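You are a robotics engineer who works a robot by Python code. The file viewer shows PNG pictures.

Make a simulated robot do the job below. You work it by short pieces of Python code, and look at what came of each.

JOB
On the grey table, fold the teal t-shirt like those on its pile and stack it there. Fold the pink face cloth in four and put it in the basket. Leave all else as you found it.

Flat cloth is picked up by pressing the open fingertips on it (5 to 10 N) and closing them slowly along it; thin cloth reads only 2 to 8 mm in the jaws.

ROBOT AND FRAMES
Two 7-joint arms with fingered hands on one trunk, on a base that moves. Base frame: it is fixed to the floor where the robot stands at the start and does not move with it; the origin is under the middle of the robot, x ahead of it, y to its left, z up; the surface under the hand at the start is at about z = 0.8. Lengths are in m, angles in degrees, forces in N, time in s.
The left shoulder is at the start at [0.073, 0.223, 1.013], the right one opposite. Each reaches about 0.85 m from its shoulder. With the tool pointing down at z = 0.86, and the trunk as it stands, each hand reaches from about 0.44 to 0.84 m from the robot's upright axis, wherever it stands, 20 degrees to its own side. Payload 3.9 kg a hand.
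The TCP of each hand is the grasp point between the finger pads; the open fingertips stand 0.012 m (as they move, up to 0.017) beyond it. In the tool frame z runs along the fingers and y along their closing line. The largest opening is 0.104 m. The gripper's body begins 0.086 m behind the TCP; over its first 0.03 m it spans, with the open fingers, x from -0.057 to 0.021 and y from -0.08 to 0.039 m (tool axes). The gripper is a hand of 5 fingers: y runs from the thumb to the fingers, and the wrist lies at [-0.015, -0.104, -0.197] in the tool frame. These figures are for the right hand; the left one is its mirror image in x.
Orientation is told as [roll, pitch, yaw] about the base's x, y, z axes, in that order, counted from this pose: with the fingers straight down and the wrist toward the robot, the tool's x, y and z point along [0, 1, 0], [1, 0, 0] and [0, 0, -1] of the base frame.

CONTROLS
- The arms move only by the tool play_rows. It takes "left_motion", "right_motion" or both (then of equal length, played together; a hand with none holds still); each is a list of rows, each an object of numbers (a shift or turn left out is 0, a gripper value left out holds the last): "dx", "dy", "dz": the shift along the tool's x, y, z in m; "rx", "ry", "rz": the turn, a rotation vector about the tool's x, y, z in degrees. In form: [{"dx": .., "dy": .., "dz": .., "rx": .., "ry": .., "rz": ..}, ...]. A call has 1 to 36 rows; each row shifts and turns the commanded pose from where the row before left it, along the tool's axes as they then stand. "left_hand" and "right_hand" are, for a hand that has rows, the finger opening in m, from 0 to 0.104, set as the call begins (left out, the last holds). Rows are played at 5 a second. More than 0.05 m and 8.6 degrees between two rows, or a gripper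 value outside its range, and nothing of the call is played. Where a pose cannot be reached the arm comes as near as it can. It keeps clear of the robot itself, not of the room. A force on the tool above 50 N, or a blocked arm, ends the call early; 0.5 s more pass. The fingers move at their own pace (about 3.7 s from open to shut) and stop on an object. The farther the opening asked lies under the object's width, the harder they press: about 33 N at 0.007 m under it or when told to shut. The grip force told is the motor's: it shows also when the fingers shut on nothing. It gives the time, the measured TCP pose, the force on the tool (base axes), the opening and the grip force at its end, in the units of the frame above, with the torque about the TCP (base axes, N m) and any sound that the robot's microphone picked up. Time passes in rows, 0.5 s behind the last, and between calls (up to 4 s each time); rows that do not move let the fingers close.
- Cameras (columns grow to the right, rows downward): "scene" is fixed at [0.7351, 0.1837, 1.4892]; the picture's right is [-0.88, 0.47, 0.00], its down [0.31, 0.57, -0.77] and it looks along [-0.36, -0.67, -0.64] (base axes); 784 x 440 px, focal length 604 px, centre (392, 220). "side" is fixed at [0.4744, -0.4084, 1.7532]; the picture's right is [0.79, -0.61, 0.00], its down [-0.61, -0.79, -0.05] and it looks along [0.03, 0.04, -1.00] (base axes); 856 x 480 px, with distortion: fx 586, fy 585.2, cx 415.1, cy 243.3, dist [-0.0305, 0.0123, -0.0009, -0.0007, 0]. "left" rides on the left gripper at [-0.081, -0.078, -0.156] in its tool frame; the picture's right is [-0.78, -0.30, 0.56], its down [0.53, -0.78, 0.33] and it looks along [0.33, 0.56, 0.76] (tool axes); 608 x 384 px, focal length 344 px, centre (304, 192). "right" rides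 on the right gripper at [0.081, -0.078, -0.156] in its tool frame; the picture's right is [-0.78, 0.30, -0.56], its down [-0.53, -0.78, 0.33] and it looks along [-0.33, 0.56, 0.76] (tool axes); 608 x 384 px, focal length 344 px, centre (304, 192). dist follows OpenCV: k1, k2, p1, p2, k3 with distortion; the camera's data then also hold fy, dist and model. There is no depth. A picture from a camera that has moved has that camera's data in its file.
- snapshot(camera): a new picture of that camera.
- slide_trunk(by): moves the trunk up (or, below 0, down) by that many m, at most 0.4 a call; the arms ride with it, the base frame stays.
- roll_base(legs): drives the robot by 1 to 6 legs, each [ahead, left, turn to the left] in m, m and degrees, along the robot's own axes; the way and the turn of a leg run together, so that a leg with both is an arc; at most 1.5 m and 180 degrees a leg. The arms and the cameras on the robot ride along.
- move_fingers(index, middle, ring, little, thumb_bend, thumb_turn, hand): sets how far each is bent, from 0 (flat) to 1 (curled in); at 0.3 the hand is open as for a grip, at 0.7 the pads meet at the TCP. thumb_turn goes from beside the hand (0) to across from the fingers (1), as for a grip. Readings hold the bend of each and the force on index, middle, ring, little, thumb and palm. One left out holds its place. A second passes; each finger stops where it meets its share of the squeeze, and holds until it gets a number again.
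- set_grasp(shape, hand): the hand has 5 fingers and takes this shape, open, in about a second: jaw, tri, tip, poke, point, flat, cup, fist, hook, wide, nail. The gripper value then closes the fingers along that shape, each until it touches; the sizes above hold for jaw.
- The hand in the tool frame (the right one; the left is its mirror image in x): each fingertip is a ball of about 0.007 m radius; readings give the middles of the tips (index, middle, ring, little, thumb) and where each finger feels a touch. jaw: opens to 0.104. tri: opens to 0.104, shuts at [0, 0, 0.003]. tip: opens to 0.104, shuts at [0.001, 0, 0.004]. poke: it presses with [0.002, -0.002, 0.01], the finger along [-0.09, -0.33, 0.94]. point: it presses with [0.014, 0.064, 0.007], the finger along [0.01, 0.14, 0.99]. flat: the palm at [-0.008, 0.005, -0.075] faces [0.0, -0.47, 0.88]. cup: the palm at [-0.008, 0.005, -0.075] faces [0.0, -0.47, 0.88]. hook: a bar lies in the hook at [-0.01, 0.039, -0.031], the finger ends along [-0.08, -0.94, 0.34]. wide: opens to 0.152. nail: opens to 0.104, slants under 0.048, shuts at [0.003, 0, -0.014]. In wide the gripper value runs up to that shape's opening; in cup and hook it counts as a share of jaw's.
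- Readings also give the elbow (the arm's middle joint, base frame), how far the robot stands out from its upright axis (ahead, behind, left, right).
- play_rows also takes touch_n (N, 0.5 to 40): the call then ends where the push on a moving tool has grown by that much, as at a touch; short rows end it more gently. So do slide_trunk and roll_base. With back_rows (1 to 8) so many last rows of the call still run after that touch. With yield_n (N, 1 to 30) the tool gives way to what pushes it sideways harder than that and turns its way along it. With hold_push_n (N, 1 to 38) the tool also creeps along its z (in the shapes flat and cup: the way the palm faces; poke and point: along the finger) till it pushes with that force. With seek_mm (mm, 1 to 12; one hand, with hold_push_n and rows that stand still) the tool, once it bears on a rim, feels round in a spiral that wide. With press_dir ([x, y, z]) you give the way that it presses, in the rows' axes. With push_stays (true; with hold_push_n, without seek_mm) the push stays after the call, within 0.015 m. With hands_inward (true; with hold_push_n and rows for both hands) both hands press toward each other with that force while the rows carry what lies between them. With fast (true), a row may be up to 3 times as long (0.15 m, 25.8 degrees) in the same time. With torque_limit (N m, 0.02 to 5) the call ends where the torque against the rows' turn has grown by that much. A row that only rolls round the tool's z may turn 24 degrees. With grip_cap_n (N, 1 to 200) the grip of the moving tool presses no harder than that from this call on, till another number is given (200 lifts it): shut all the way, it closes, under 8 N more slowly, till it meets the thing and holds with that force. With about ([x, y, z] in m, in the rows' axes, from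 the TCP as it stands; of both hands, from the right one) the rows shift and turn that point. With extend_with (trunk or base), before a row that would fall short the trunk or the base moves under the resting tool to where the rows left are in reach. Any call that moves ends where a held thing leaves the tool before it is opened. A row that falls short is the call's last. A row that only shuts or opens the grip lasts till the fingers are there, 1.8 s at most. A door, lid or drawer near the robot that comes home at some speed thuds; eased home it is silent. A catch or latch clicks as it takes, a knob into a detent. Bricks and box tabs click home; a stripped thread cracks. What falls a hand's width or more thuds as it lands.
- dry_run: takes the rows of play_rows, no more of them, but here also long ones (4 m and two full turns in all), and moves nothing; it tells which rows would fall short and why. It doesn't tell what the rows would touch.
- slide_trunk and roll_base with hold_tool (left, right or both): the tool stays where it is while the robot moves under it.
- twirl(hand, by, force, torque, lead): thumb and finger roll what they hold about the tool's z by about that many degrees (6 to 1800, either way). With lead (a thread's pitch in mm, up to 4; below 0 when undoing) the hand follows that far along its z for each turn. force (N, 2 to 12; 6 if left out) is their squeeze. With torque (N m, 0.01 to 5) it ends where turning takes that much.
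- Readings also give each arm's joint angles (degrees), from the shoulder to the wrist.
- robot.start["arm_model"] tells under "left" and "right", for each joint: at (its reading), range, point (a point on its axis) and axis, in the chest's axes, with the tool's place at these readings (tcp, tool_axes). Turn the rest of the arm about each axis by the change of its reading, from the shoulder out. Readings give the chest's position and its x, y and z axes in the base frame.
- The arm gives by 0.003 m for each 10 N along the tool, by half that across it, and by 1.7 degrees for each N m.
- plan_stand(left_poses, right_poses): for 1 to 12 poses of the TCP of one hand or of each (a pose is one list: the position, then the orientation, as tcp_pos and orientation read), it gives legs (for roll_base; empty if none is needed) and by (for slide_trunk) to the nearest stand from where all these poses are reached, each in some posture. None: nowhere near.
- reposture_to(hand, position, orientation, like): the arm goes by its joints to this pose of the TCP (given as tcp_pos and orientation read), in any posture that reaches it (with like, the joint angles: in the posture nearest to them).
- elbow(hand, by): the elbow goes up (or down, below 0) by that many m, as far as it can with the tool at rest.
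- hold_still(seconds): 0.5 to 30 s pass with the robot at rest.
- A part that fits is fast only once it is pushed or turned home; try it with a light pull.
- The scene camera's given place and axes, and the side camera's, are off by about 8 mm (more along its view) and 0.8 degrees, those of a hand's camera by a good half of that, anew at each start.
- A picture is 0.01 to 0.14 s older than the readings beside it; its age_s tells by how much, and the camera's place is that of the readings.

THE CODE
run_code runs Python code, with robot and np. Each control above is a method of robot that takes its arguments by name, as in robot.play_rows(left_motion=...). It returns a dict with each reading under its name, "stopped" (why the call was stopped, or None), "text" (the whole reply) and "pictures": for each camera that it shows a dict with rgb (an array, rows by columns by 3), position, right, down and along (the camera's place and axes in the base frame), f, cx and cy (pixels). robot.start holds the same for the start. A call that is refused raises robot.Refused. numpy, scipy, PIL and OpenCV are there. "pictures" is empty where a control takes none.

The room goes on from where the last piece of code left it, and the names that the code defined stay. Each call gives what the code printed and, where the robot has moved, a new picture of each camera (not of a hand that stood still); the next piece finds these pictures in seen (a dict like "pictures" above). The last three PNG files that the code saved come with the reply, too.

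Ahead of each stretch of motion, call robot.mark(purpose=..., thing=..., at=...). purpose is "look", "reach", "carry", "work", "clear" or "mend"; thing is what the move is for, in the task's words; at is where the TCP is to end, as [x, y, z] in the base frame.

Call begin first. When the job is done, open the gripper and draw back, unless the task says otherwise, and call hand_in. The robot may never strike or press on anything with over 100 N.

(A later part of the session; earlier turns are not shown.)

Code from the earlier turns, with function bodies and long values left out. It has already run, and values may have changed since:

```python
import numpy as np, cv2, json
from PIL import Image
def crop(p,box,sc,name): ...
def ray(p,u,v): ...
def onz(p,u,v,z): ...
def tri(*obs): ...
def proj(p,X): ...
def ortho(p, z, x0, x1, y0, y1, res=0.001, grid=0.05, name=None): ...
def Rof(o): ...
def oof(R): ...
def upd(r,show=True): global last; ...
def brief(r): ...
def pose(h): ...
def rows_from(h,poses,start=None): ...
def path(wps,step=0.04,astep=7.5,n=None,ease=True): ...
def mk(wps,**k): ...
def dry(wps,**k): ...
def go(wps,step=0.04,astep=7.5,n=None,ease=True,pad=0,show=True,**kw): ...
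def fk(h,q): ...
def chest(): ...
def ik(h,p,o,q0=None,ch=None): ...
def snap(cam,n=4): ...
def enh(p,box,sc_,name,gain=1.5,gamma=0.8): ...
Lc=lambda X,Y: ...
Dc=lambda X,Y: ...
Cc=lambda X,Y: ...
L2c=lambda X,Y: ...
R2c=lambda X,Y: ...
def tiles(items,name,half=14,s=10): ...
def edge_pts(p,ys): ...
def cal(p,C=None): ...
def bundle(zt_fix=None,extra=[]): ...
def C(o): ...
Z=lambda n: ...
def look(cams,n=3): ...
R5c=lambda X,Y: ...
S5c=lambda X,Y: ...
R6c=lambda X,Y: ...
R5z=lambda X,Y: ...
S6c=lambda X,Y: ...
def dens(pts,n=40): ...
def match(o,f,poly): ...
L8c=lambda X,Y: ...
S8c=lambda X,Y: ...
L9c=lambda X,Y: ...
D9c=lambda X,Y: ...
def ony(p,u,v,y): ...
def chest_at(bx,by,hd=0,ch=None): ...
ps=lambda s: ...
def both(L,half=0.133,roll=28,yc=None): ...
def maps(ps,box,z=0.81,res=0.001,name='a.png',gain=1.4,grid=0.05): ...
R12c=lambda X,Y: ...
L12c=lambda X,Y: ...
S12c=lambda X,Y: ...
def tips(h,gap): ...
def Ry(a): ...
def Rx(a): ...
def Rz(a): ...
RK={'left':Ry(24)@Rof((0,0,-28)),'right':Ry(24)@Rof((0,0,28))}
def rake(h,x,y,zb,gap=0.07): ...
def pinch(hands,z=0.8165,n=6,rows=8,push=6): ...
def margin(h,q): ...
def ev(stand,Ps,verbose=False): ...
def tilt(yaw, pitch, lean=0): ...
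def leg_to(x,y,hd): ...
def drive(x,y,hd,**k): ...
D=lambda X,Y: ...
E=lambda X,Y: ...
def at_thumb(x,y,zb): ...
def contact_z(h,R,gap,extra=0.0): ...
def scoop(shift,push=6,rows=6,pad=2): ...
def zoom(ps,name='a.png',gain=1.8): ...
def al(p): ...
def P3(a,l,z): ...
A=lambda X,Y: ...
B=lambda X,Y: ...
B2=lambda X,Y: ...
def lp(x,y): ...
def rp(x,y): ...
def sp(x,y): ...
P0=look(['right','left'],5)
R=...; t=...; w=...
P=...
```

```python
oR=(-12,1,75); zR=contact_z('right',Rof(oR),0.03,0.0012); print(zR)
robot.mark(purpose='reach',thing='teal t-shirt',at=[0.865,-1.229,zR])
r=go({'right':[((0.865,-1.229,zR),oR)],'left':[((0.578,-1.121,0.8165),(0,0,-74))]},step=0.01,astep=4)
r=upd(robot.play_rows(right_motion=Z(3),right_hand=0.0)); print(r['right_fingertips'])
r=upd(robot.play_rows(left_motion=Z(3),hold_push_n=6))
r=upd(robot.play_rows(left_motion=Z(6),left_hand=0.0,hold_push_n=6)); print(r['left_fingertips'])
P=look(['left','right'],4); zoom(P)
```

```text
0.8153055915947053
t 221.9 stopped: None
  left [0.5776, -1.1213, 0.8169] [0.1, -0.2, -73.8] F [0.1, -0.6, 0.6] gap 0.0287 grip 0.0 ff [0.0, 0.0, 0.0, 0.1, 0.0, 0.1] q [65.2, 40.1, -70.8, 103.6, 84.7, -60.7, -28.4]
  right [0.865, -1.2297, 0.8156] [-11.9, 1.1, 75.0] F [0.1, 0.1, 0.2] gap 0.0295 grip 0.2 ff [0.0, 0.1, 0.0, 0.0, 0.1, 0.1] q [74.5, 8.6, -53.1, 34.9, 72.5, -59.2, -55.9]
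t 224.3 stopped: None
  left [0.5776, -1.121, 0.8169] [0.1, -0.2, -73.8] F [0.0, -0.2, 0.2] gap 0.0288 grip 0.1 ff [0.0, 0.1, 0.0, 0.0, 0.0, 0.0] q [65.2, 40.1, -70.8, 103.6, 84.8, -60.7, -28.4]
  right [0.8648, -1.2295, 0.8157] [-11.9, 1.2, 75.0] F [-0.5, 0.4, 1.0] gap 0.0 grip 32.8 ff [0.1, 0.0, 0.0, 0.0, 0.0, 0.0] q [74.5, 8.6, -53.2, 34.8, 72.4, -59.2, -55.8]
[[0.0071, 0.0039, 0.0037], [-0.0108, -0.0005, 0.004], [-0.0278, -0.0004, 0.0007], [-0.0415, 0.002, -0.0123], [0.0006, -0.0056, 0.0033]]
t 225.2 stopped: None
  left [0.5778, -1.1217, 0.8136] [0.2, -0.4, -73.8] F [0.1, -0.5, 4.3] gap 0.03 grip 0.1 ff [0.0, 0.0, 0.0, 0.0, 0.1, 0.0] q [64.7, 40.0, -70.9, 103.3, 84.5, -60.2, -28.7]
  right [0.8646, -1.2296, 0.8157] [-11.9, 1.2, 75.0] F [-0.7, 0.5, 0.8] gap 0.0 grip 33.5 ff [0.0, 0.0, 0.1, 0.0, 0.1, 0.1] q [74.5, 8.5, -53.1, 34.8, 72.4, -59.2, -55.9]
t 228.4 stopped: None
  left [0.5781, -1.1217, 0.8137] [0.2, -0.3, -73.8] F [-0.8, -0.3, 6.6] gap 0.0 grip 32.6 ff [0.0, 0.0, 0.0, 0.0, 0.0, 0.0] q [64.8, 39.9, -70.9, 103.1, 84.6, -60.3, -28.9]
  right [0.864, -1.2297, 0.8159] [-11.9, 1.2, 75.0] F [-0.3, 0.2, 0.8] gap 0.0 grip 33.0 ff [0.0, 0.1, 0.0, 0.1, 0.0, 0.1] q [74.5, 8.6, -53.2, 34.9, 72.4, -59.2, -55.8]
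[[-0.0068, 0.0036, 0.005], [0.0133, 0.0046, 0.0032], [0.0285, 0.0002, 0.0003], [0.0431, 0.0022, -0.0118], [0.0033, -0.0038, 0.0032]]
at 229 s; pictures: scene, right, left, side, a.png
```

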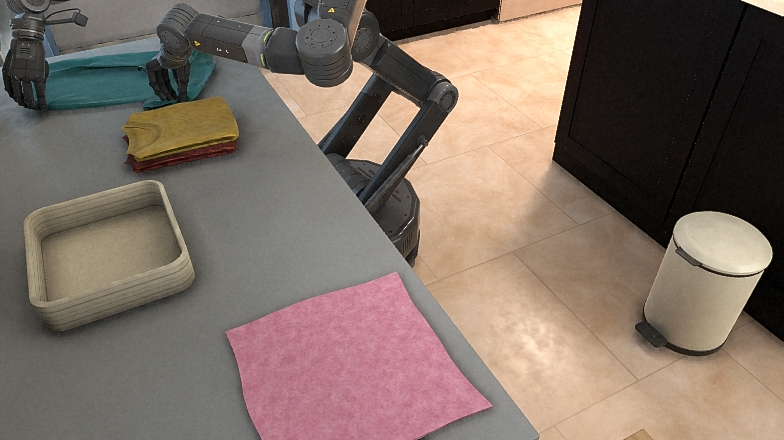

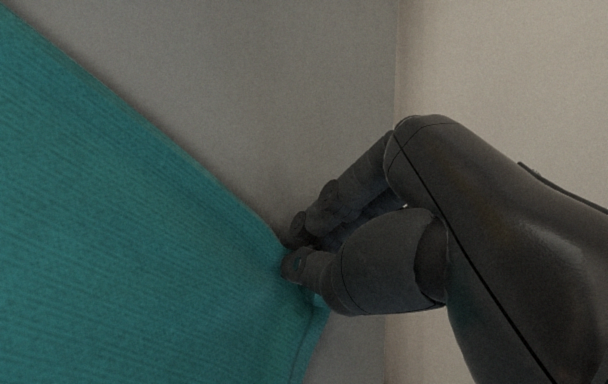

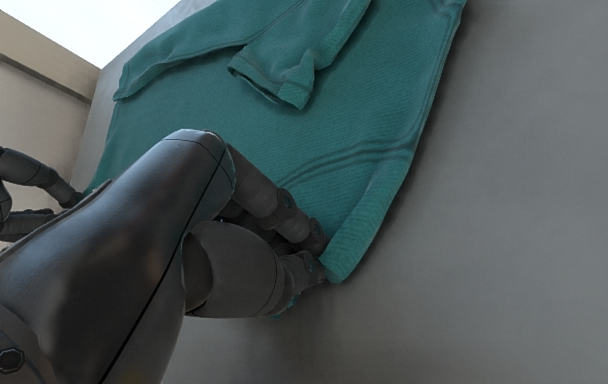

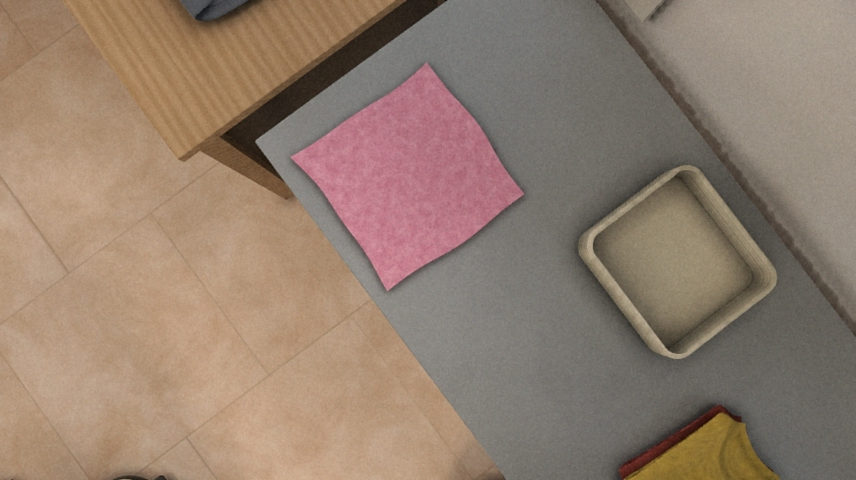

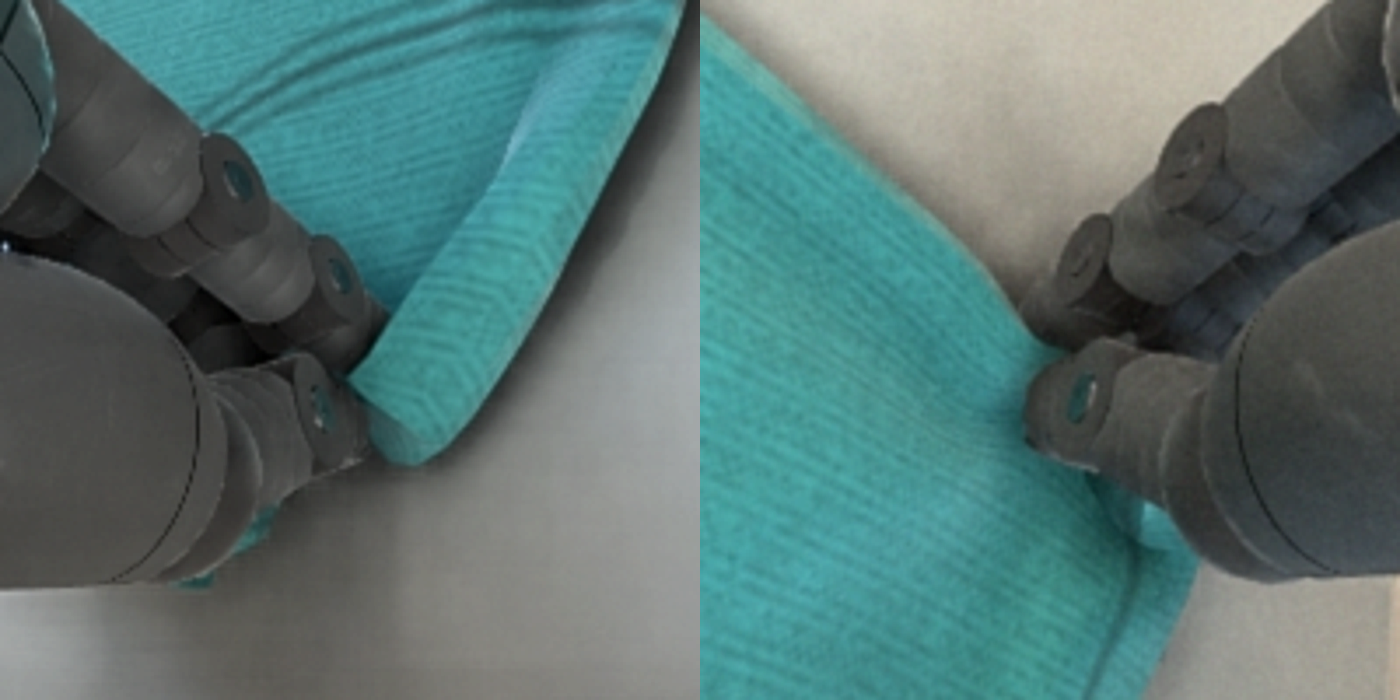

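```python
aL,aR=-0.083,0.219
wL=[(P3(aL,-0.178,0.848),(0,2,-74)),(P3(aL,-0.142,0.889),(0,7,-75)),(P3(aL,-0.092,0.905),(0,13,-76)),(P3(aL,-0.045,0.891),(0,20,-77)),(P3(aL,-0.012,0.860),(0,27,-78)),(P3(aL,0.002,0.836),(0,30,-78))]
wR=[(P3(aR,-0.125,0.833),(-12,0,74)),(P3(aR,-0.112,0.847),(-12,-5,74)),(P3(aR,-0.092,0.853),(-12,-13,74)),(P3(aR,-0.072,0.850),(-12,-22,75)),(P3(aR,-0.057,0.839),(-12,-30,75)),(P3(aR,-0.050,0.829),(-12,-35,75))]
t=robot.dry_run(**mk({'left':wL,'right':wR}))['text']; print(t[:300])
if t.startswith('every'):
    robot.mark(purpose='work',thing='teal t-shirt',at=wL[-1][0].tolist())
    r=go({'left':wL[:3],'right':wR[:3]},step=0.015,astep=5); print(r['left_fingertips'],r['right_fingertips'])
    P=look(['left','scene','right'],5); enh(P[1],(15,15,255,150),5,'c.png',gain=1.5)
    Image.fromarray(np.clip(np.hstack([cv2.resize(p['rgb'],None,fx=1.5,fy=1.5,interpolation=cv2.INTER_CUBIC) for p in (P[0],P[2])])*1.6,0,255).astype(np.uint8)).save('b.png')
    maps([P[0],P[1]],(0.40,0.92,-1.5,-1.05),z=0.808,res=0.0007,name='a.png',gain=1.6)
```

```text
every row is in reach
left fingertips at the last pose, as now bent (base frame): [[0.54, -1.312, 0.828], [0.56, -1.311, 0.827], [0.574, -1.304, 0.832], [0.591, -1.308, 0.842], [0.55, -1.305, 0.831]]
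right fingertips at the last pose, as now bent (base frame): [[0.849, -1.3, 0.826], [0.865, -1.31, 0
t 233.4 stopped: None
  left [0.5622, -1.2172, 0.9014] [-0.2, 13.0, -75.9] F [0.4, -0.6, 0.3] gap 0.0 grip 33.8 ff [0.1, 0.1, 0.0, 0.0, 0.1, 0.1] q [80.7, 20.2, -74.1, 102.4, 81.9, -79.4, -6.3]
  right [0.8605, -1.266, 0.8516] [-12.0, -13.1, 74.0] F [0.1, 0.0, 0.2] gap 0.0 grip 33.4 ff [0.0, 0.1, 0.1, 0.0, 0.1, 0.0] q [67.3, 22.2, -47.8, 54.5, 81.8, -55.0, -55.1]
[[-0.0068, 0.003, 0.0047], [0.0129, 0.0057, 0.0036], [0.0285, 0.0002, 0.0003], [0.0431, 0.0022, -0.0118], [0.0034, -0.0022, 0.0025]] [[0.0065, 0.0033, 0.0042], [-0.0108, -0.0005, 0.004], [-0.0278, -0.0004, 0.0007], [-0.0415, 0.002, -0.0123], [0.0006, -0.0056, 0.0033]]
at 233 s; pictures: scene, right, left, side, c.png, b.png, a.png
```

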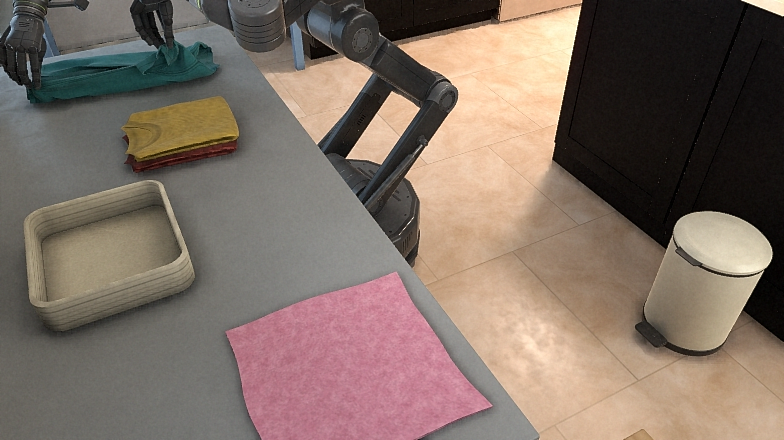

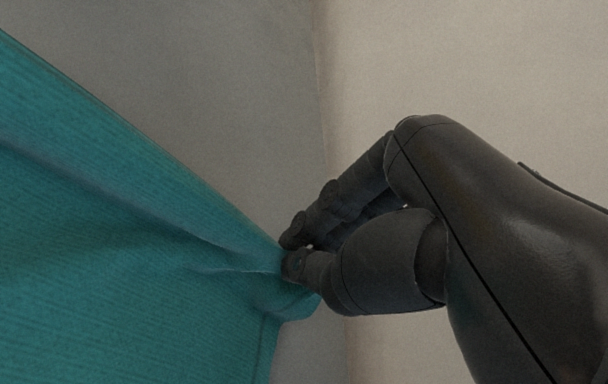

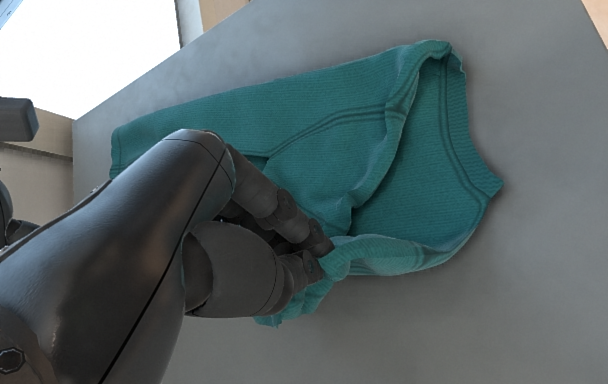

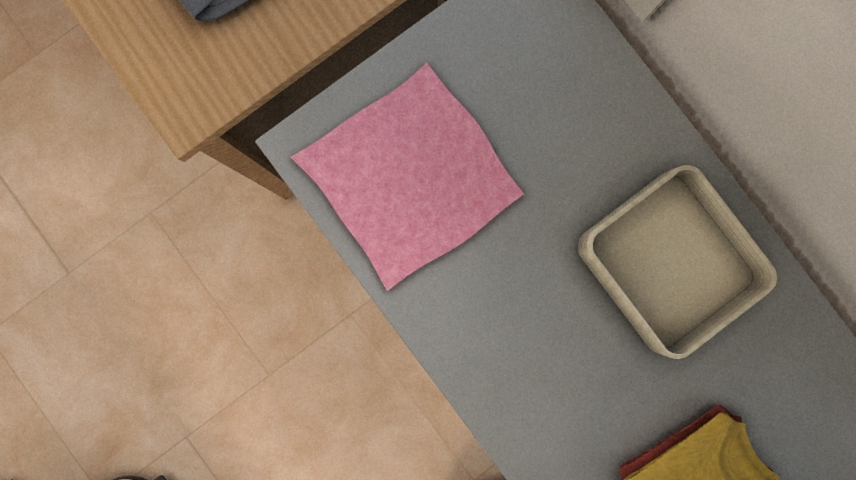

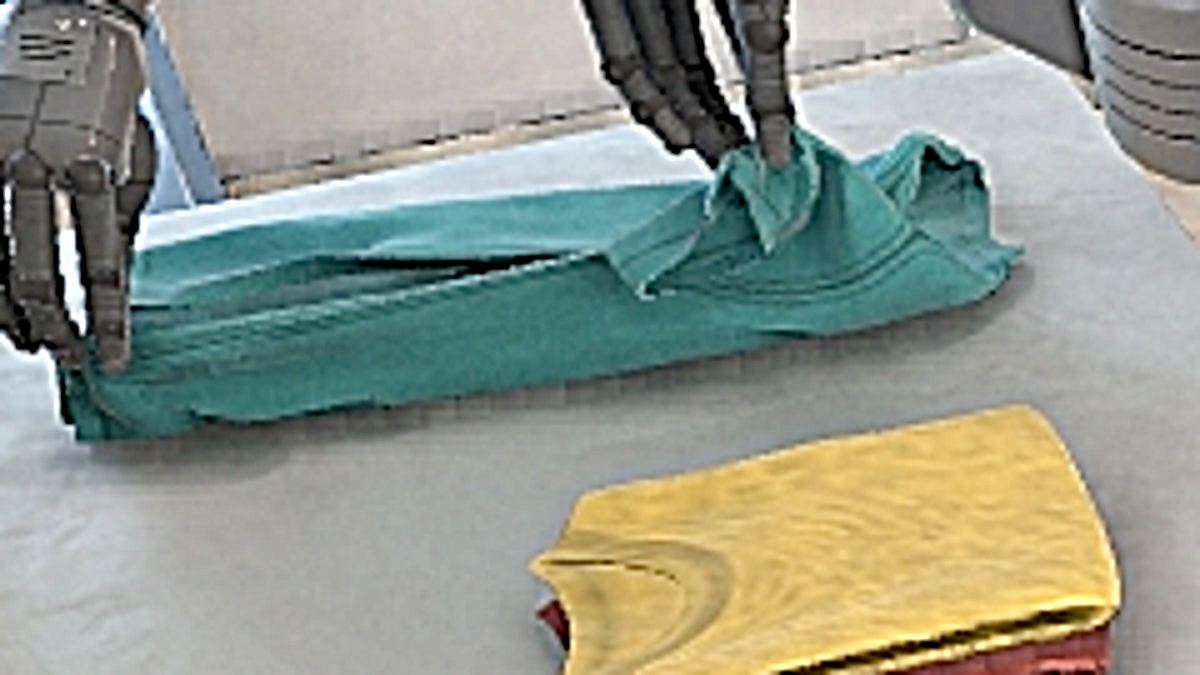

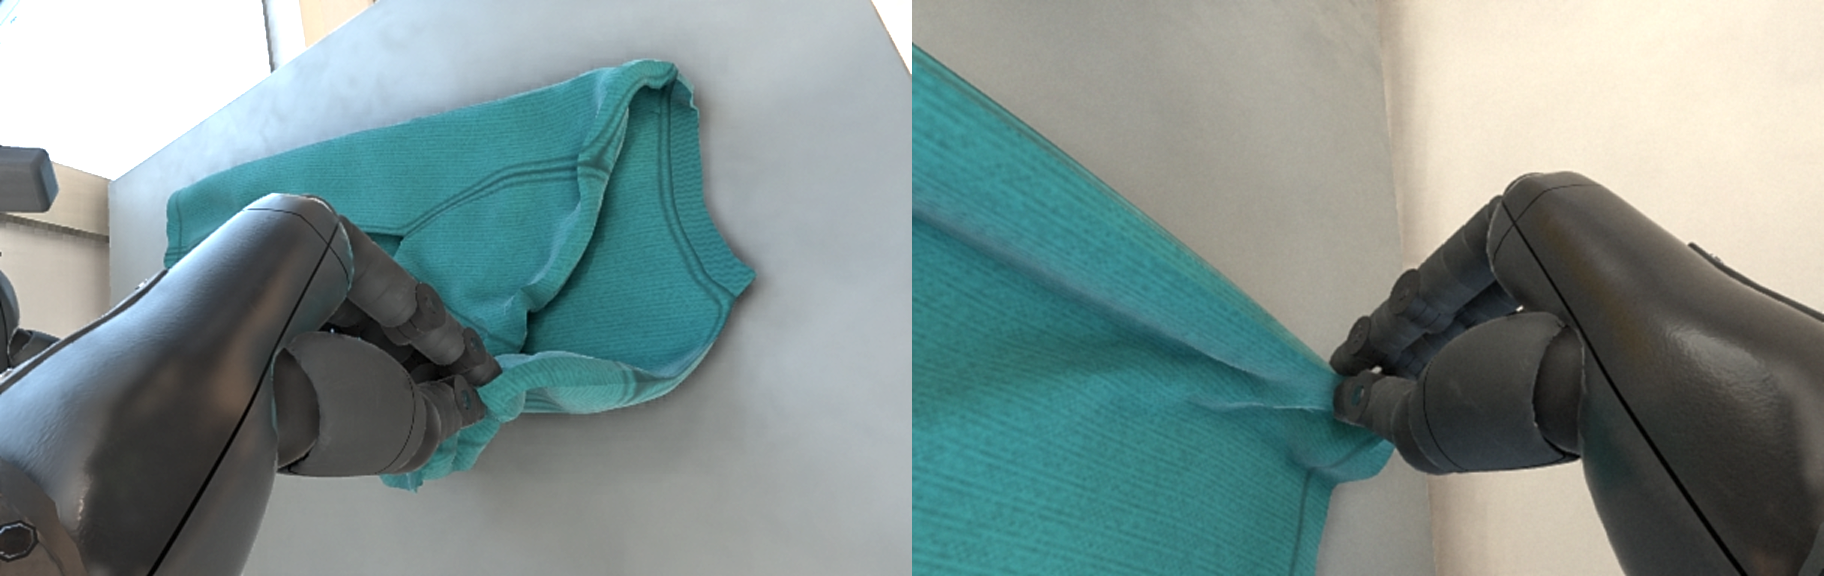

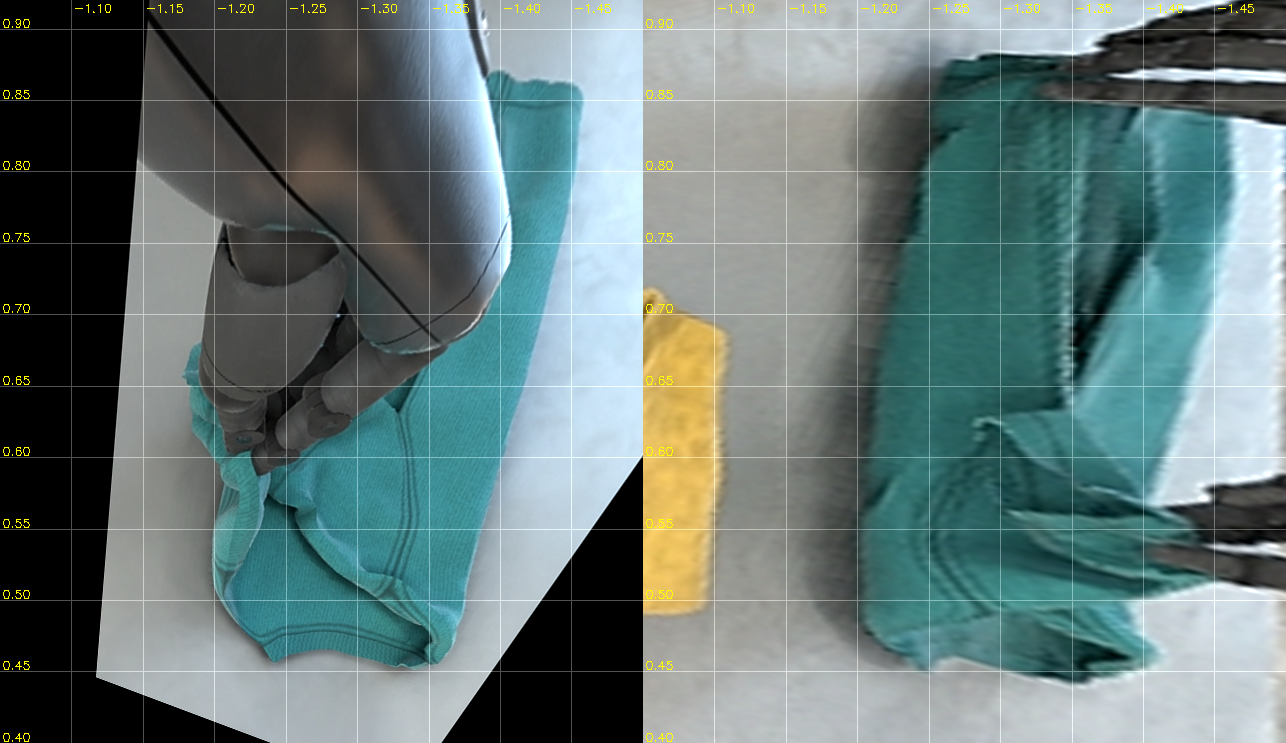

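```python
wL2=[(P3(aL,-0.047,0.890),(0,20,-77)),(P3(aL,-0.014,0.862),(0,27,-78)),(P3(aL,-0.002,0.840),(0,30,-78))]
wR2=[(P3(aR,-0.070,0.850),(-12,-22,75)),(P3(aR,-0.053,0.839),(-12,-30,75)),(P3(aR,-0.044,0.829),(-12,-35,75))]
r=go({'left':wL2,'right':wR2},step=0.015,astep=5); print(r['left_fingertips'],r['right_fingertips'])
P=look(['left','scene','right'],5); enh(P[1],(15,15,255,150),5,'c.png',gain=1.5)
Image.fromarray(np.clip(np.hstack([cv2.resize(p['rgb'],None,fx=1.5,fy=1.5,interpolation=cv2.INTER_CUBIC) for p in (P[0],P[2])])*1.6,0,255).astype(np.uint8)).save('b.png')
maps([P[0],P[1]],(0.40,0.92,-1.5,-1.05),z=0.808,res=0.0007,name='a.png',gain=1.6)
```

```text
t 235.7 stopped: None
  left [0.5473, -1.3067, 0.8402] [0.2, 30.1, -77.9] F [0.2, 0.0, 0.7] gap 0.0 grip 32.6 ff [0.1, 0.0, 0.1, 0.0, 0.1, 0.0] q [82.3, -3.8, -86.6, 83.5, 77.1, -85.8, -1.0]
  right [0.8518, -1.3146, 0.8287] [-12.0, -34.8, 75.0] F [-0.3, 0.0, 0.6] gap 0.0 grip 32.6 ff [0.0, 0.0, 0.1, 0.0, 0.1, 0.0] q [51.9, 26.0, -29.1, 54.5, 103.8, -52.7, -82.9]
[[-0.0068, 0.003, 0.0047], [0.0129, 0.0057, 0.0036], [0.0285, 0.0002, 0.0003], [0.0431, 0.0022, -0.0118], [0.0034, -0.0022, 0.0025]] [[0.0065, 0.0033, 0.0042], [-0.0108, -0.0005, 0.004], [-0.0278, -0.0004, 0.0007], [-0.0415, 0.002, -0.0123], [0.0006, -0.0056, 0.0033]]
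at 236 s; pictures: scene, right, left, side, c.png, b.png, a.png
```

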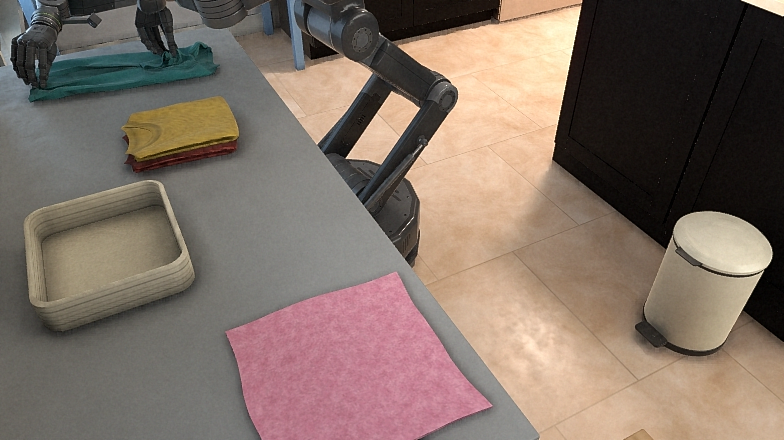

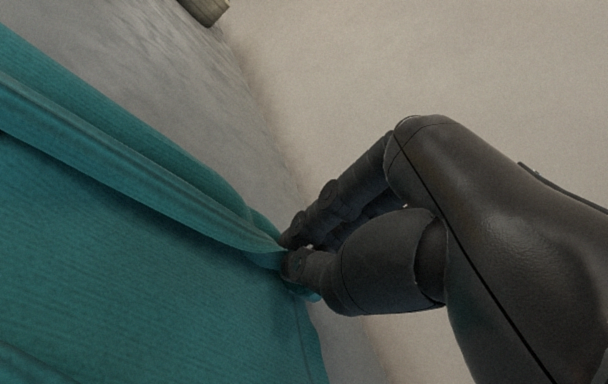

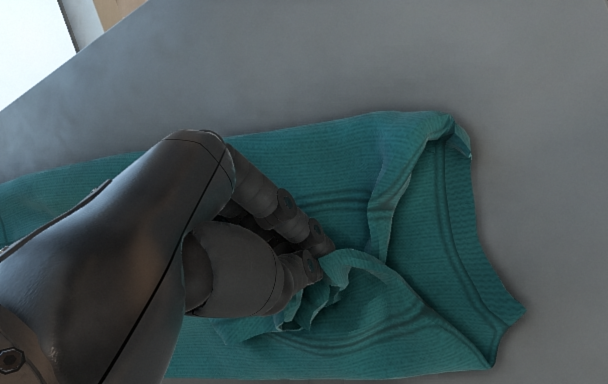

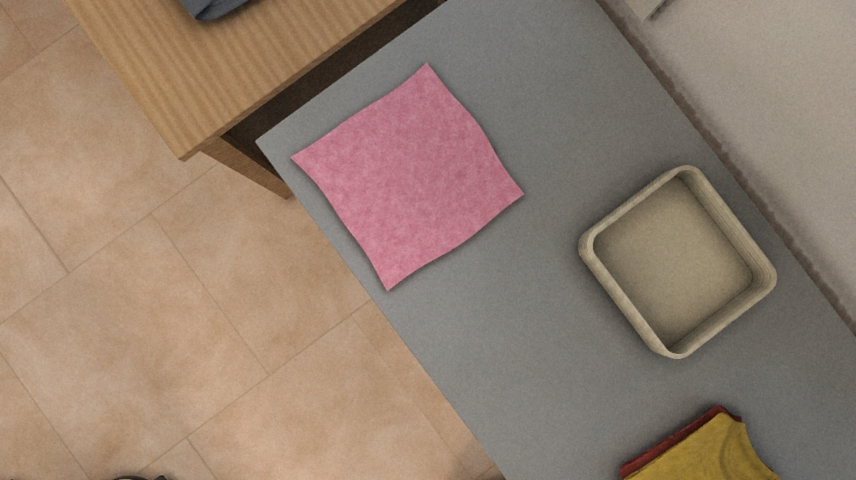

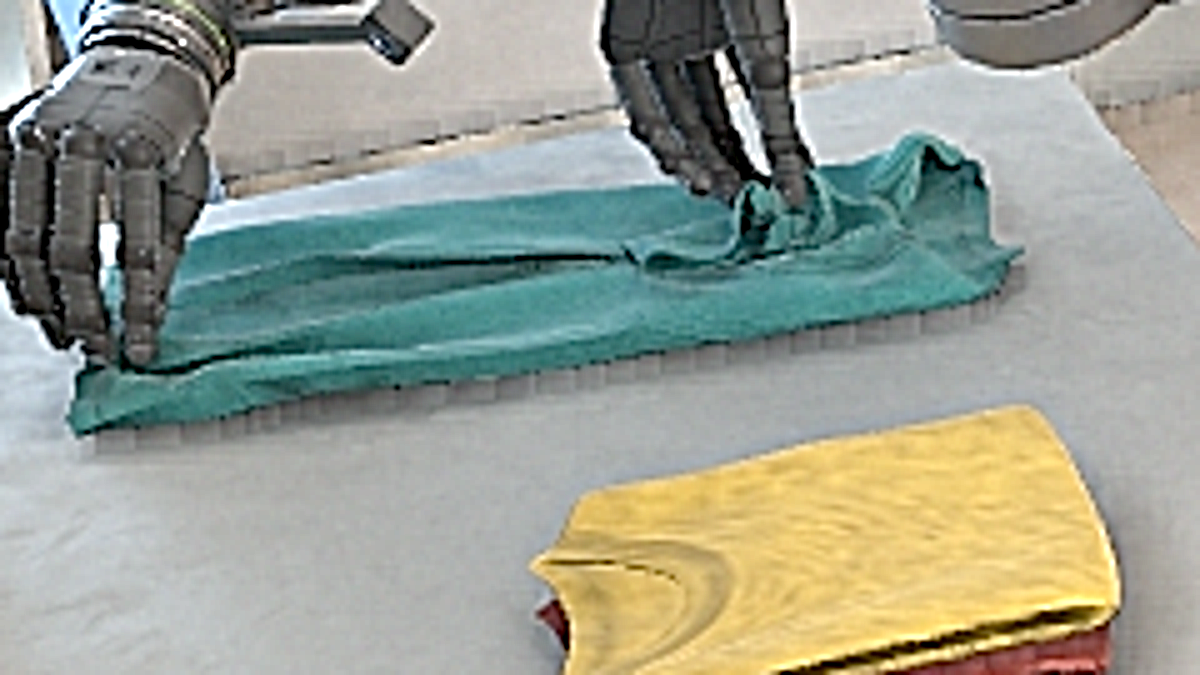

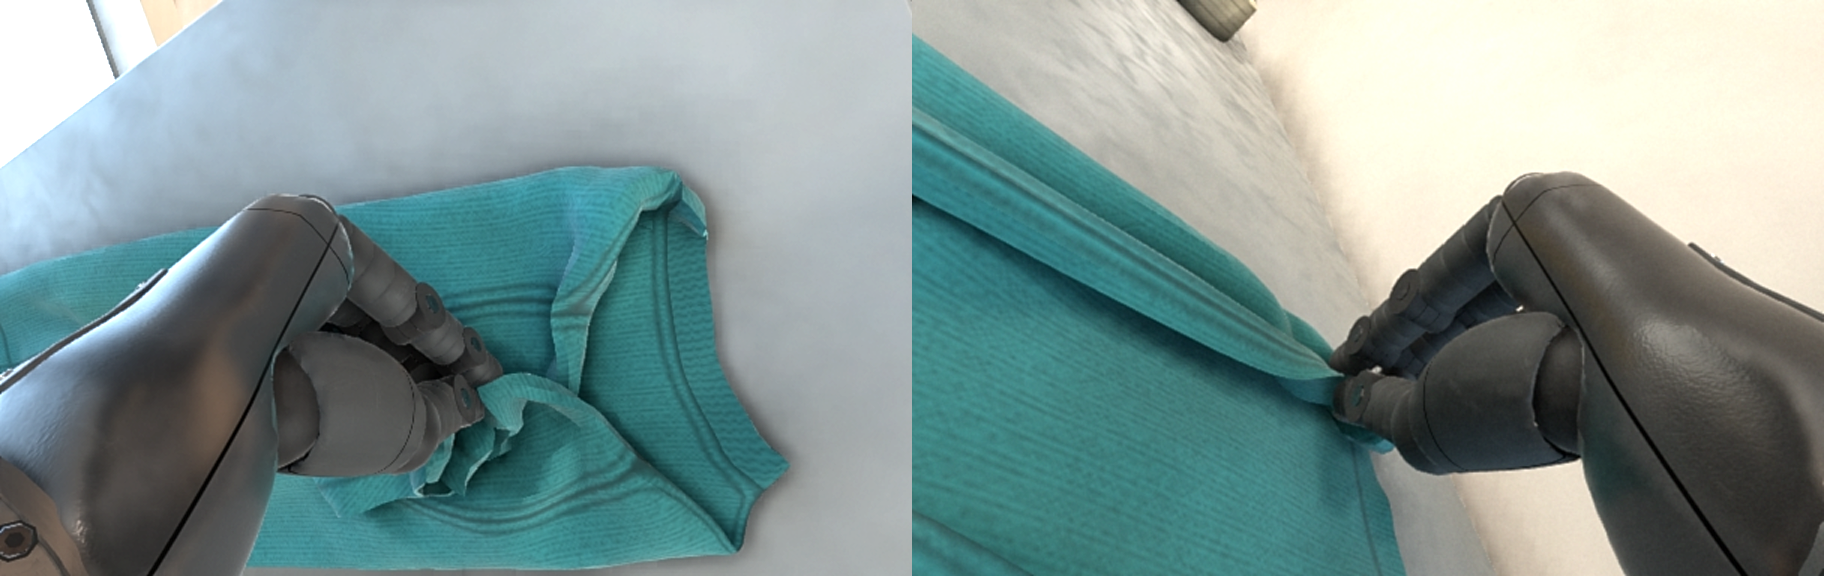

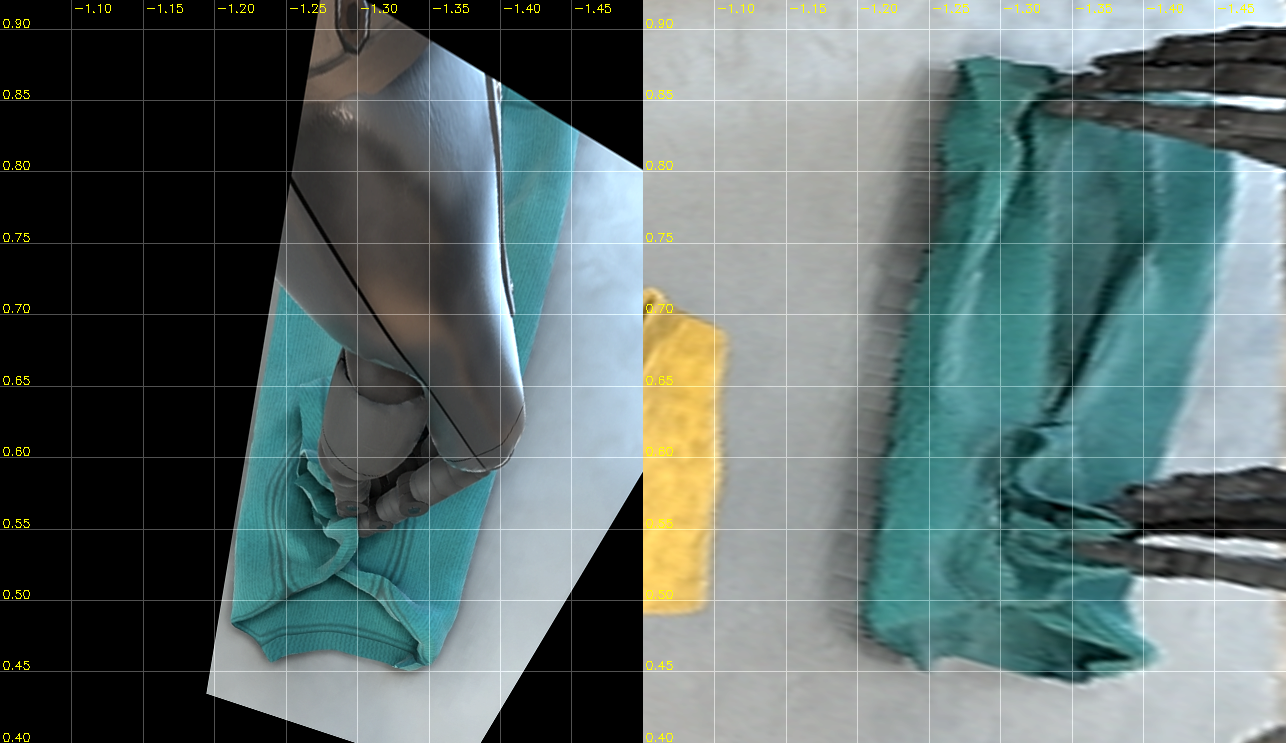

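```python
robot.mark(purpose='clear',thing='teal t-shirt',at=P3(aL,0.0,0.92).tolist())
r=upd(robot.play_rows(left_motion=Z(2),right_motion=Z(2),left_hand=0.03,right_hand=0.028),False)
w={'left':[(P3(aL,0.012,0.850),(0,30,-78)),(P3(aL,0.018,0.88),(0,25,-76)),(P3(aL+0.01,-0.03,0.94),(0,15,-70))],
   'right':[(P3(aR+0.003,-0.028,0.837),(-12,-33,75)),(P3(aR,-0.02,0.865),(-12,-22,75)),(P3(aR-0.02,-0.05,0.89),(-8,5,75))]}
t=robot.dry_run(**mk(w))['text']; print(t[:100])
r=go(w,step=0.02)
P=look(['left','scene','right'],5); enh(P[1],(15,15,255,150),5,'c.png',gain=1.5)
Image.fromarray(np.clip(np.hstack([cv2.resize(p['rgb'],None,fx=1.5,fy=1.5,interpolation=cv2.INTER_CUBIC) for p in (P[0],P[2])])*1.6,0,255).astype(np.uint8)).save('b.png')
maps([P[0],P[2]],(0.40,0.92,-1.5,-1.15),z=0.815,res=0.0006,name='a.png',gain=1.6)
```

```text
every row is in reach
left fingertips at the last pose, as now bent (base frame): [[0.563, -1.301, 0
t 238.7 stopped: None
  left [0.5613, -1.2807, 0.94] [0.0, 15.0, -70.3] F [0.7, -0.5, 0.8] gap 0.0318 grip 0.0 ff [0.0, 0.0, 0.1, 0.0, 0.0, 0.0] q [92.0, 9.9, -80.8, 96.7, 85.8, -77.1, 6.5]
  right [0.8339, -1.3044, 0.8905] [-8.0, 5.2, 75.0] F [-0.2, 0.3, 0.1] gap 0.0288 grip 0.0 ff [0.0, 0.0, 0.0, 0.0, 0.0, 0.0] q [77.1, 22.9, -54.3, 55.3, 75.8, -74.1, -45.0]
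at 239 s; pictures: scene, right, left, side, c.png, b.png, a.png
```

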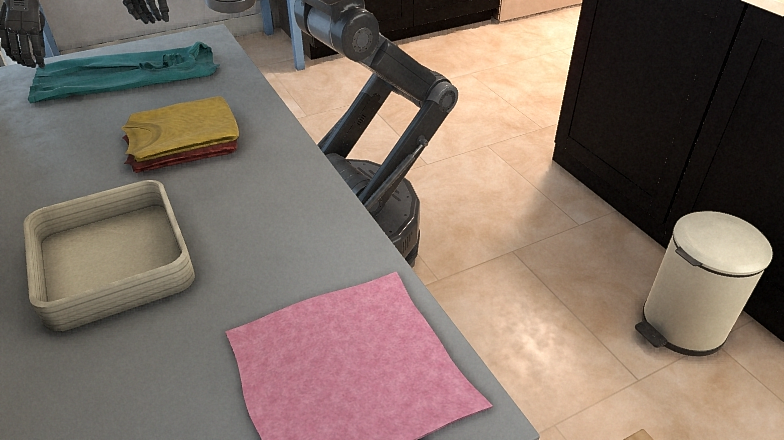

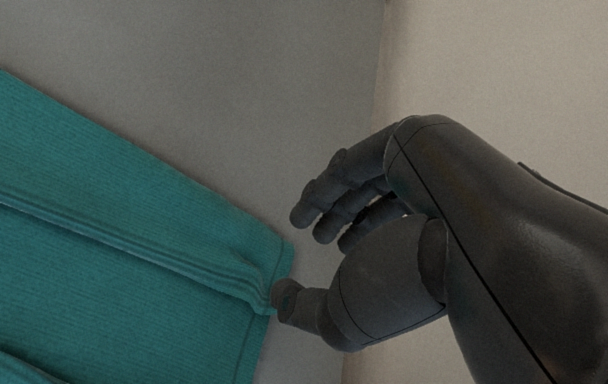

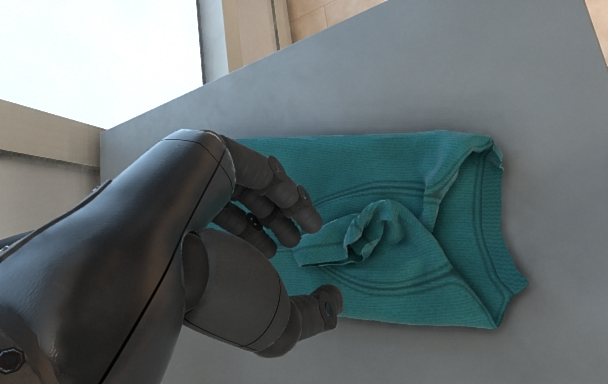

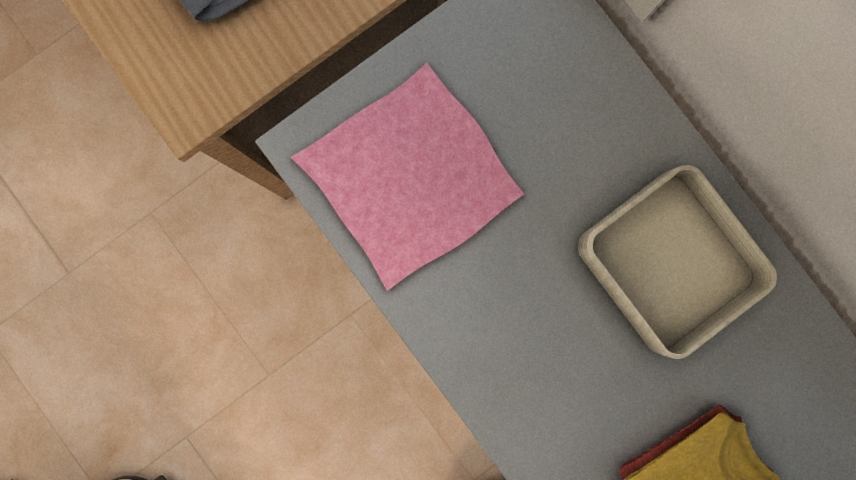

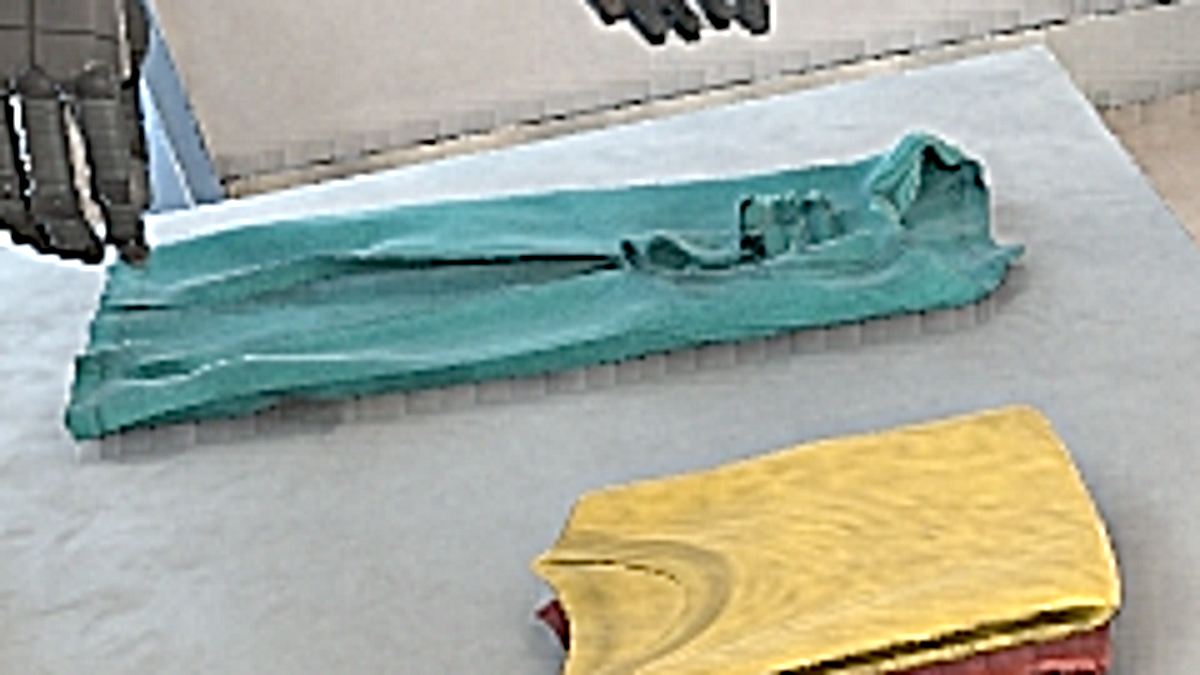

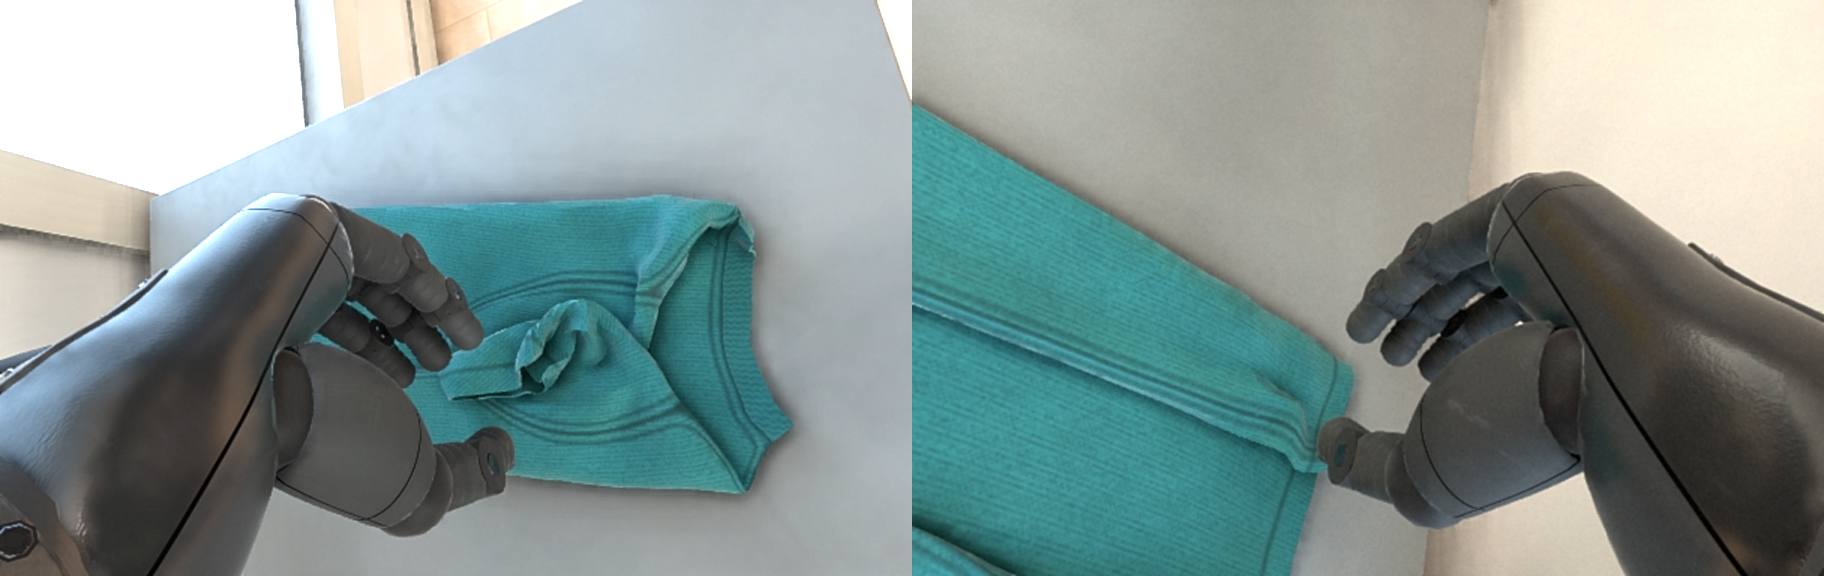

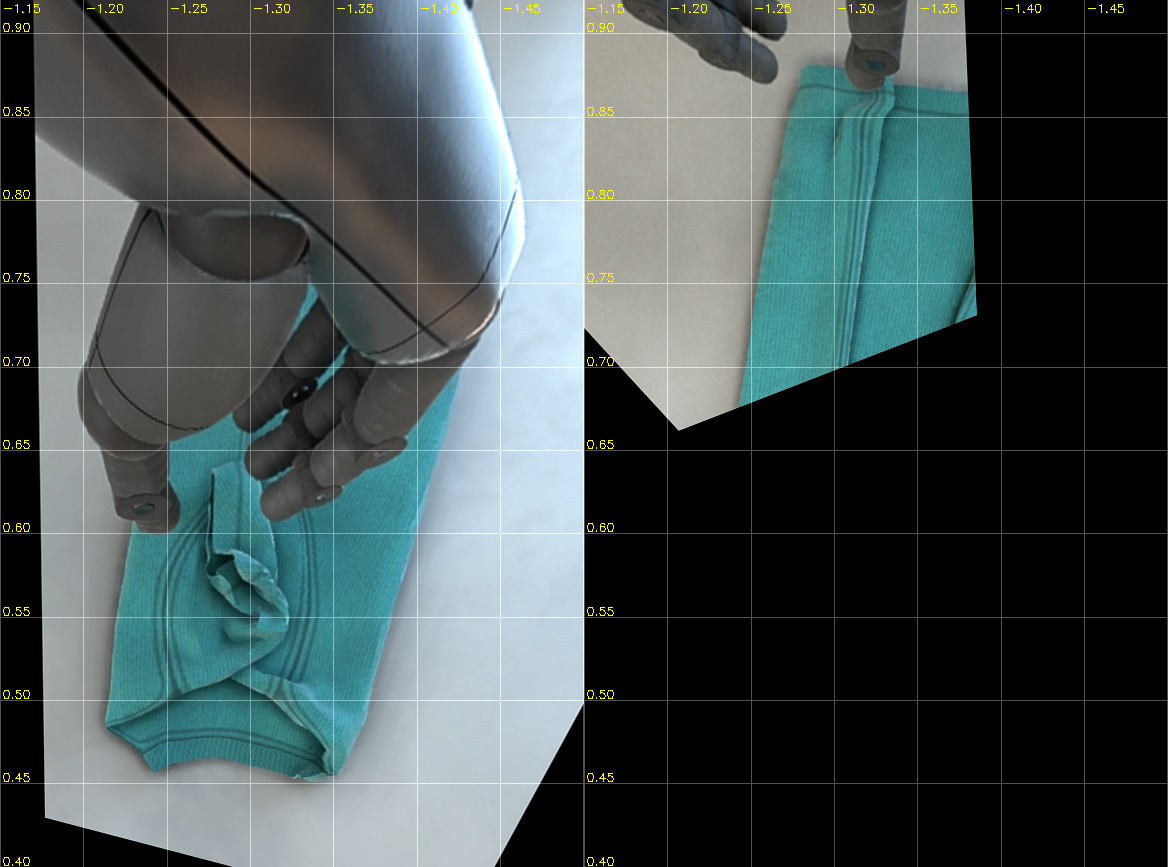

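```python
RK['right']=Rof((6,20,72))
wr=[rake('right',0.588,-1.246,0.865,0.06),rake('right',0.588,-1.248,0.824,0.06),rake('right',0.587,-1.262,0.8165,0.06),rake('right',0.582,-1.31,0.818,0.06),rake('right',0.572,-1.375,0.820,0.06)]
w1={'left':[((0.56,-1.17,0.98),(0,12,-60)),((0.56,-1.07,1.0),(0,10,-50)),((0.56,-1.04,1.01),(0,10,-45))],'right':[((0.78,-1.30,0.90),(-5,10,74)),((0.67,-1.29,0.905),(2,17,73)),wr[0]]}
t=robot.dry_run(**mk(w1))['text']; print(t[:200])
q=None
for p,o in wr:
    q,e,el=ik('right',p,o,q); print(p,q.round(0),round(e,2),el)
if t.startswith('every'):
    robot.mark(purpose='mend',thing='teal t-shirt',at=wr[-1][0].tolist())
    r=go(w1,step=0.035,right_hand=0.06)
    P=look(['left','scene','right'],5)
    Image.fromarray(np.clip(np.hstack([cv2.resize(p['rgb'],None,fx=1.5,fy=1.5,interpolation=cv2.INTER_CUBIC) for p in (P[0],P[2])])*1.6,0,255).astype(np.uint8)).save('b.png')
    maps([P[0],P[2]],(0.40,0.75,-1.45,-1.15),z=0.822,res=0.0005,name='a.png',gain=1.6)
```

```text
every row is in reach
left fingertips at the last pose, as now bent (base frame): [[0.57, -1.059, 1.002], [0.582, -1.047, 1.002], [0.594, -1.036, 1.005], [0.608, -1.027, 1.018], [0.543, -1.023, 1.011]
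[ 0.576  -1.2771  0.8895] [ 69.  33. -61. 108.  77. -92.   8.] 0.0 [ 0.5125 -1.5918  1.0114]
[ 0.576  -1.2791  0.8485] [ 65.  34. -63. 108.  73. -88.   6.] 0.0 [ 0.5022 -1.5974  0.9935]
[ 0.575  -1.2931  0.841 ] [ 64.  37. -63. 109.  73. -87.   4.] 0.0 [ 0.4948 -1.6106  0.9917]
[ 0.57   -1.3411  0.8425] [ 62.  45. -60. 113.  76. -86.   1.] 0.0 [ 0.4722 -1.6529  0.9998]
[ 0.56   -1.4061  0.8445] [ 58.  57. -57. 118.  81. -83.  -6.] 0.0 [ 0.4326 -1.706   1.0191]
t 241.9 stopped: None
  left [0.5596, -1.039, 1.0097] [-0.2, 10.0, -44.9] F [0.8, -0.5, -0.1] gap 0.0318 grip 0.1 ff [0.0, 0.0, 0.1, 0.0, 0.1, 0.1] q [94.5, 50.1, -71.1, 112.4, 93.3, -80.7, 8.7]
  right [0.5764, -1.2761, 0.8894] [6.1, 20.1, 71.9] F [0.1, -0.1, 0.1] gap 0.0582 grip 0.0 ff [0.0, 0.0, 0.0, 0.0, 0.0, 0.1] q [69.6, 33.3, -60.9, 108.0, 77.3, -92.1, 7.9]
at 242 s; pictures: scene, right, left, side, b.png, a.png
```

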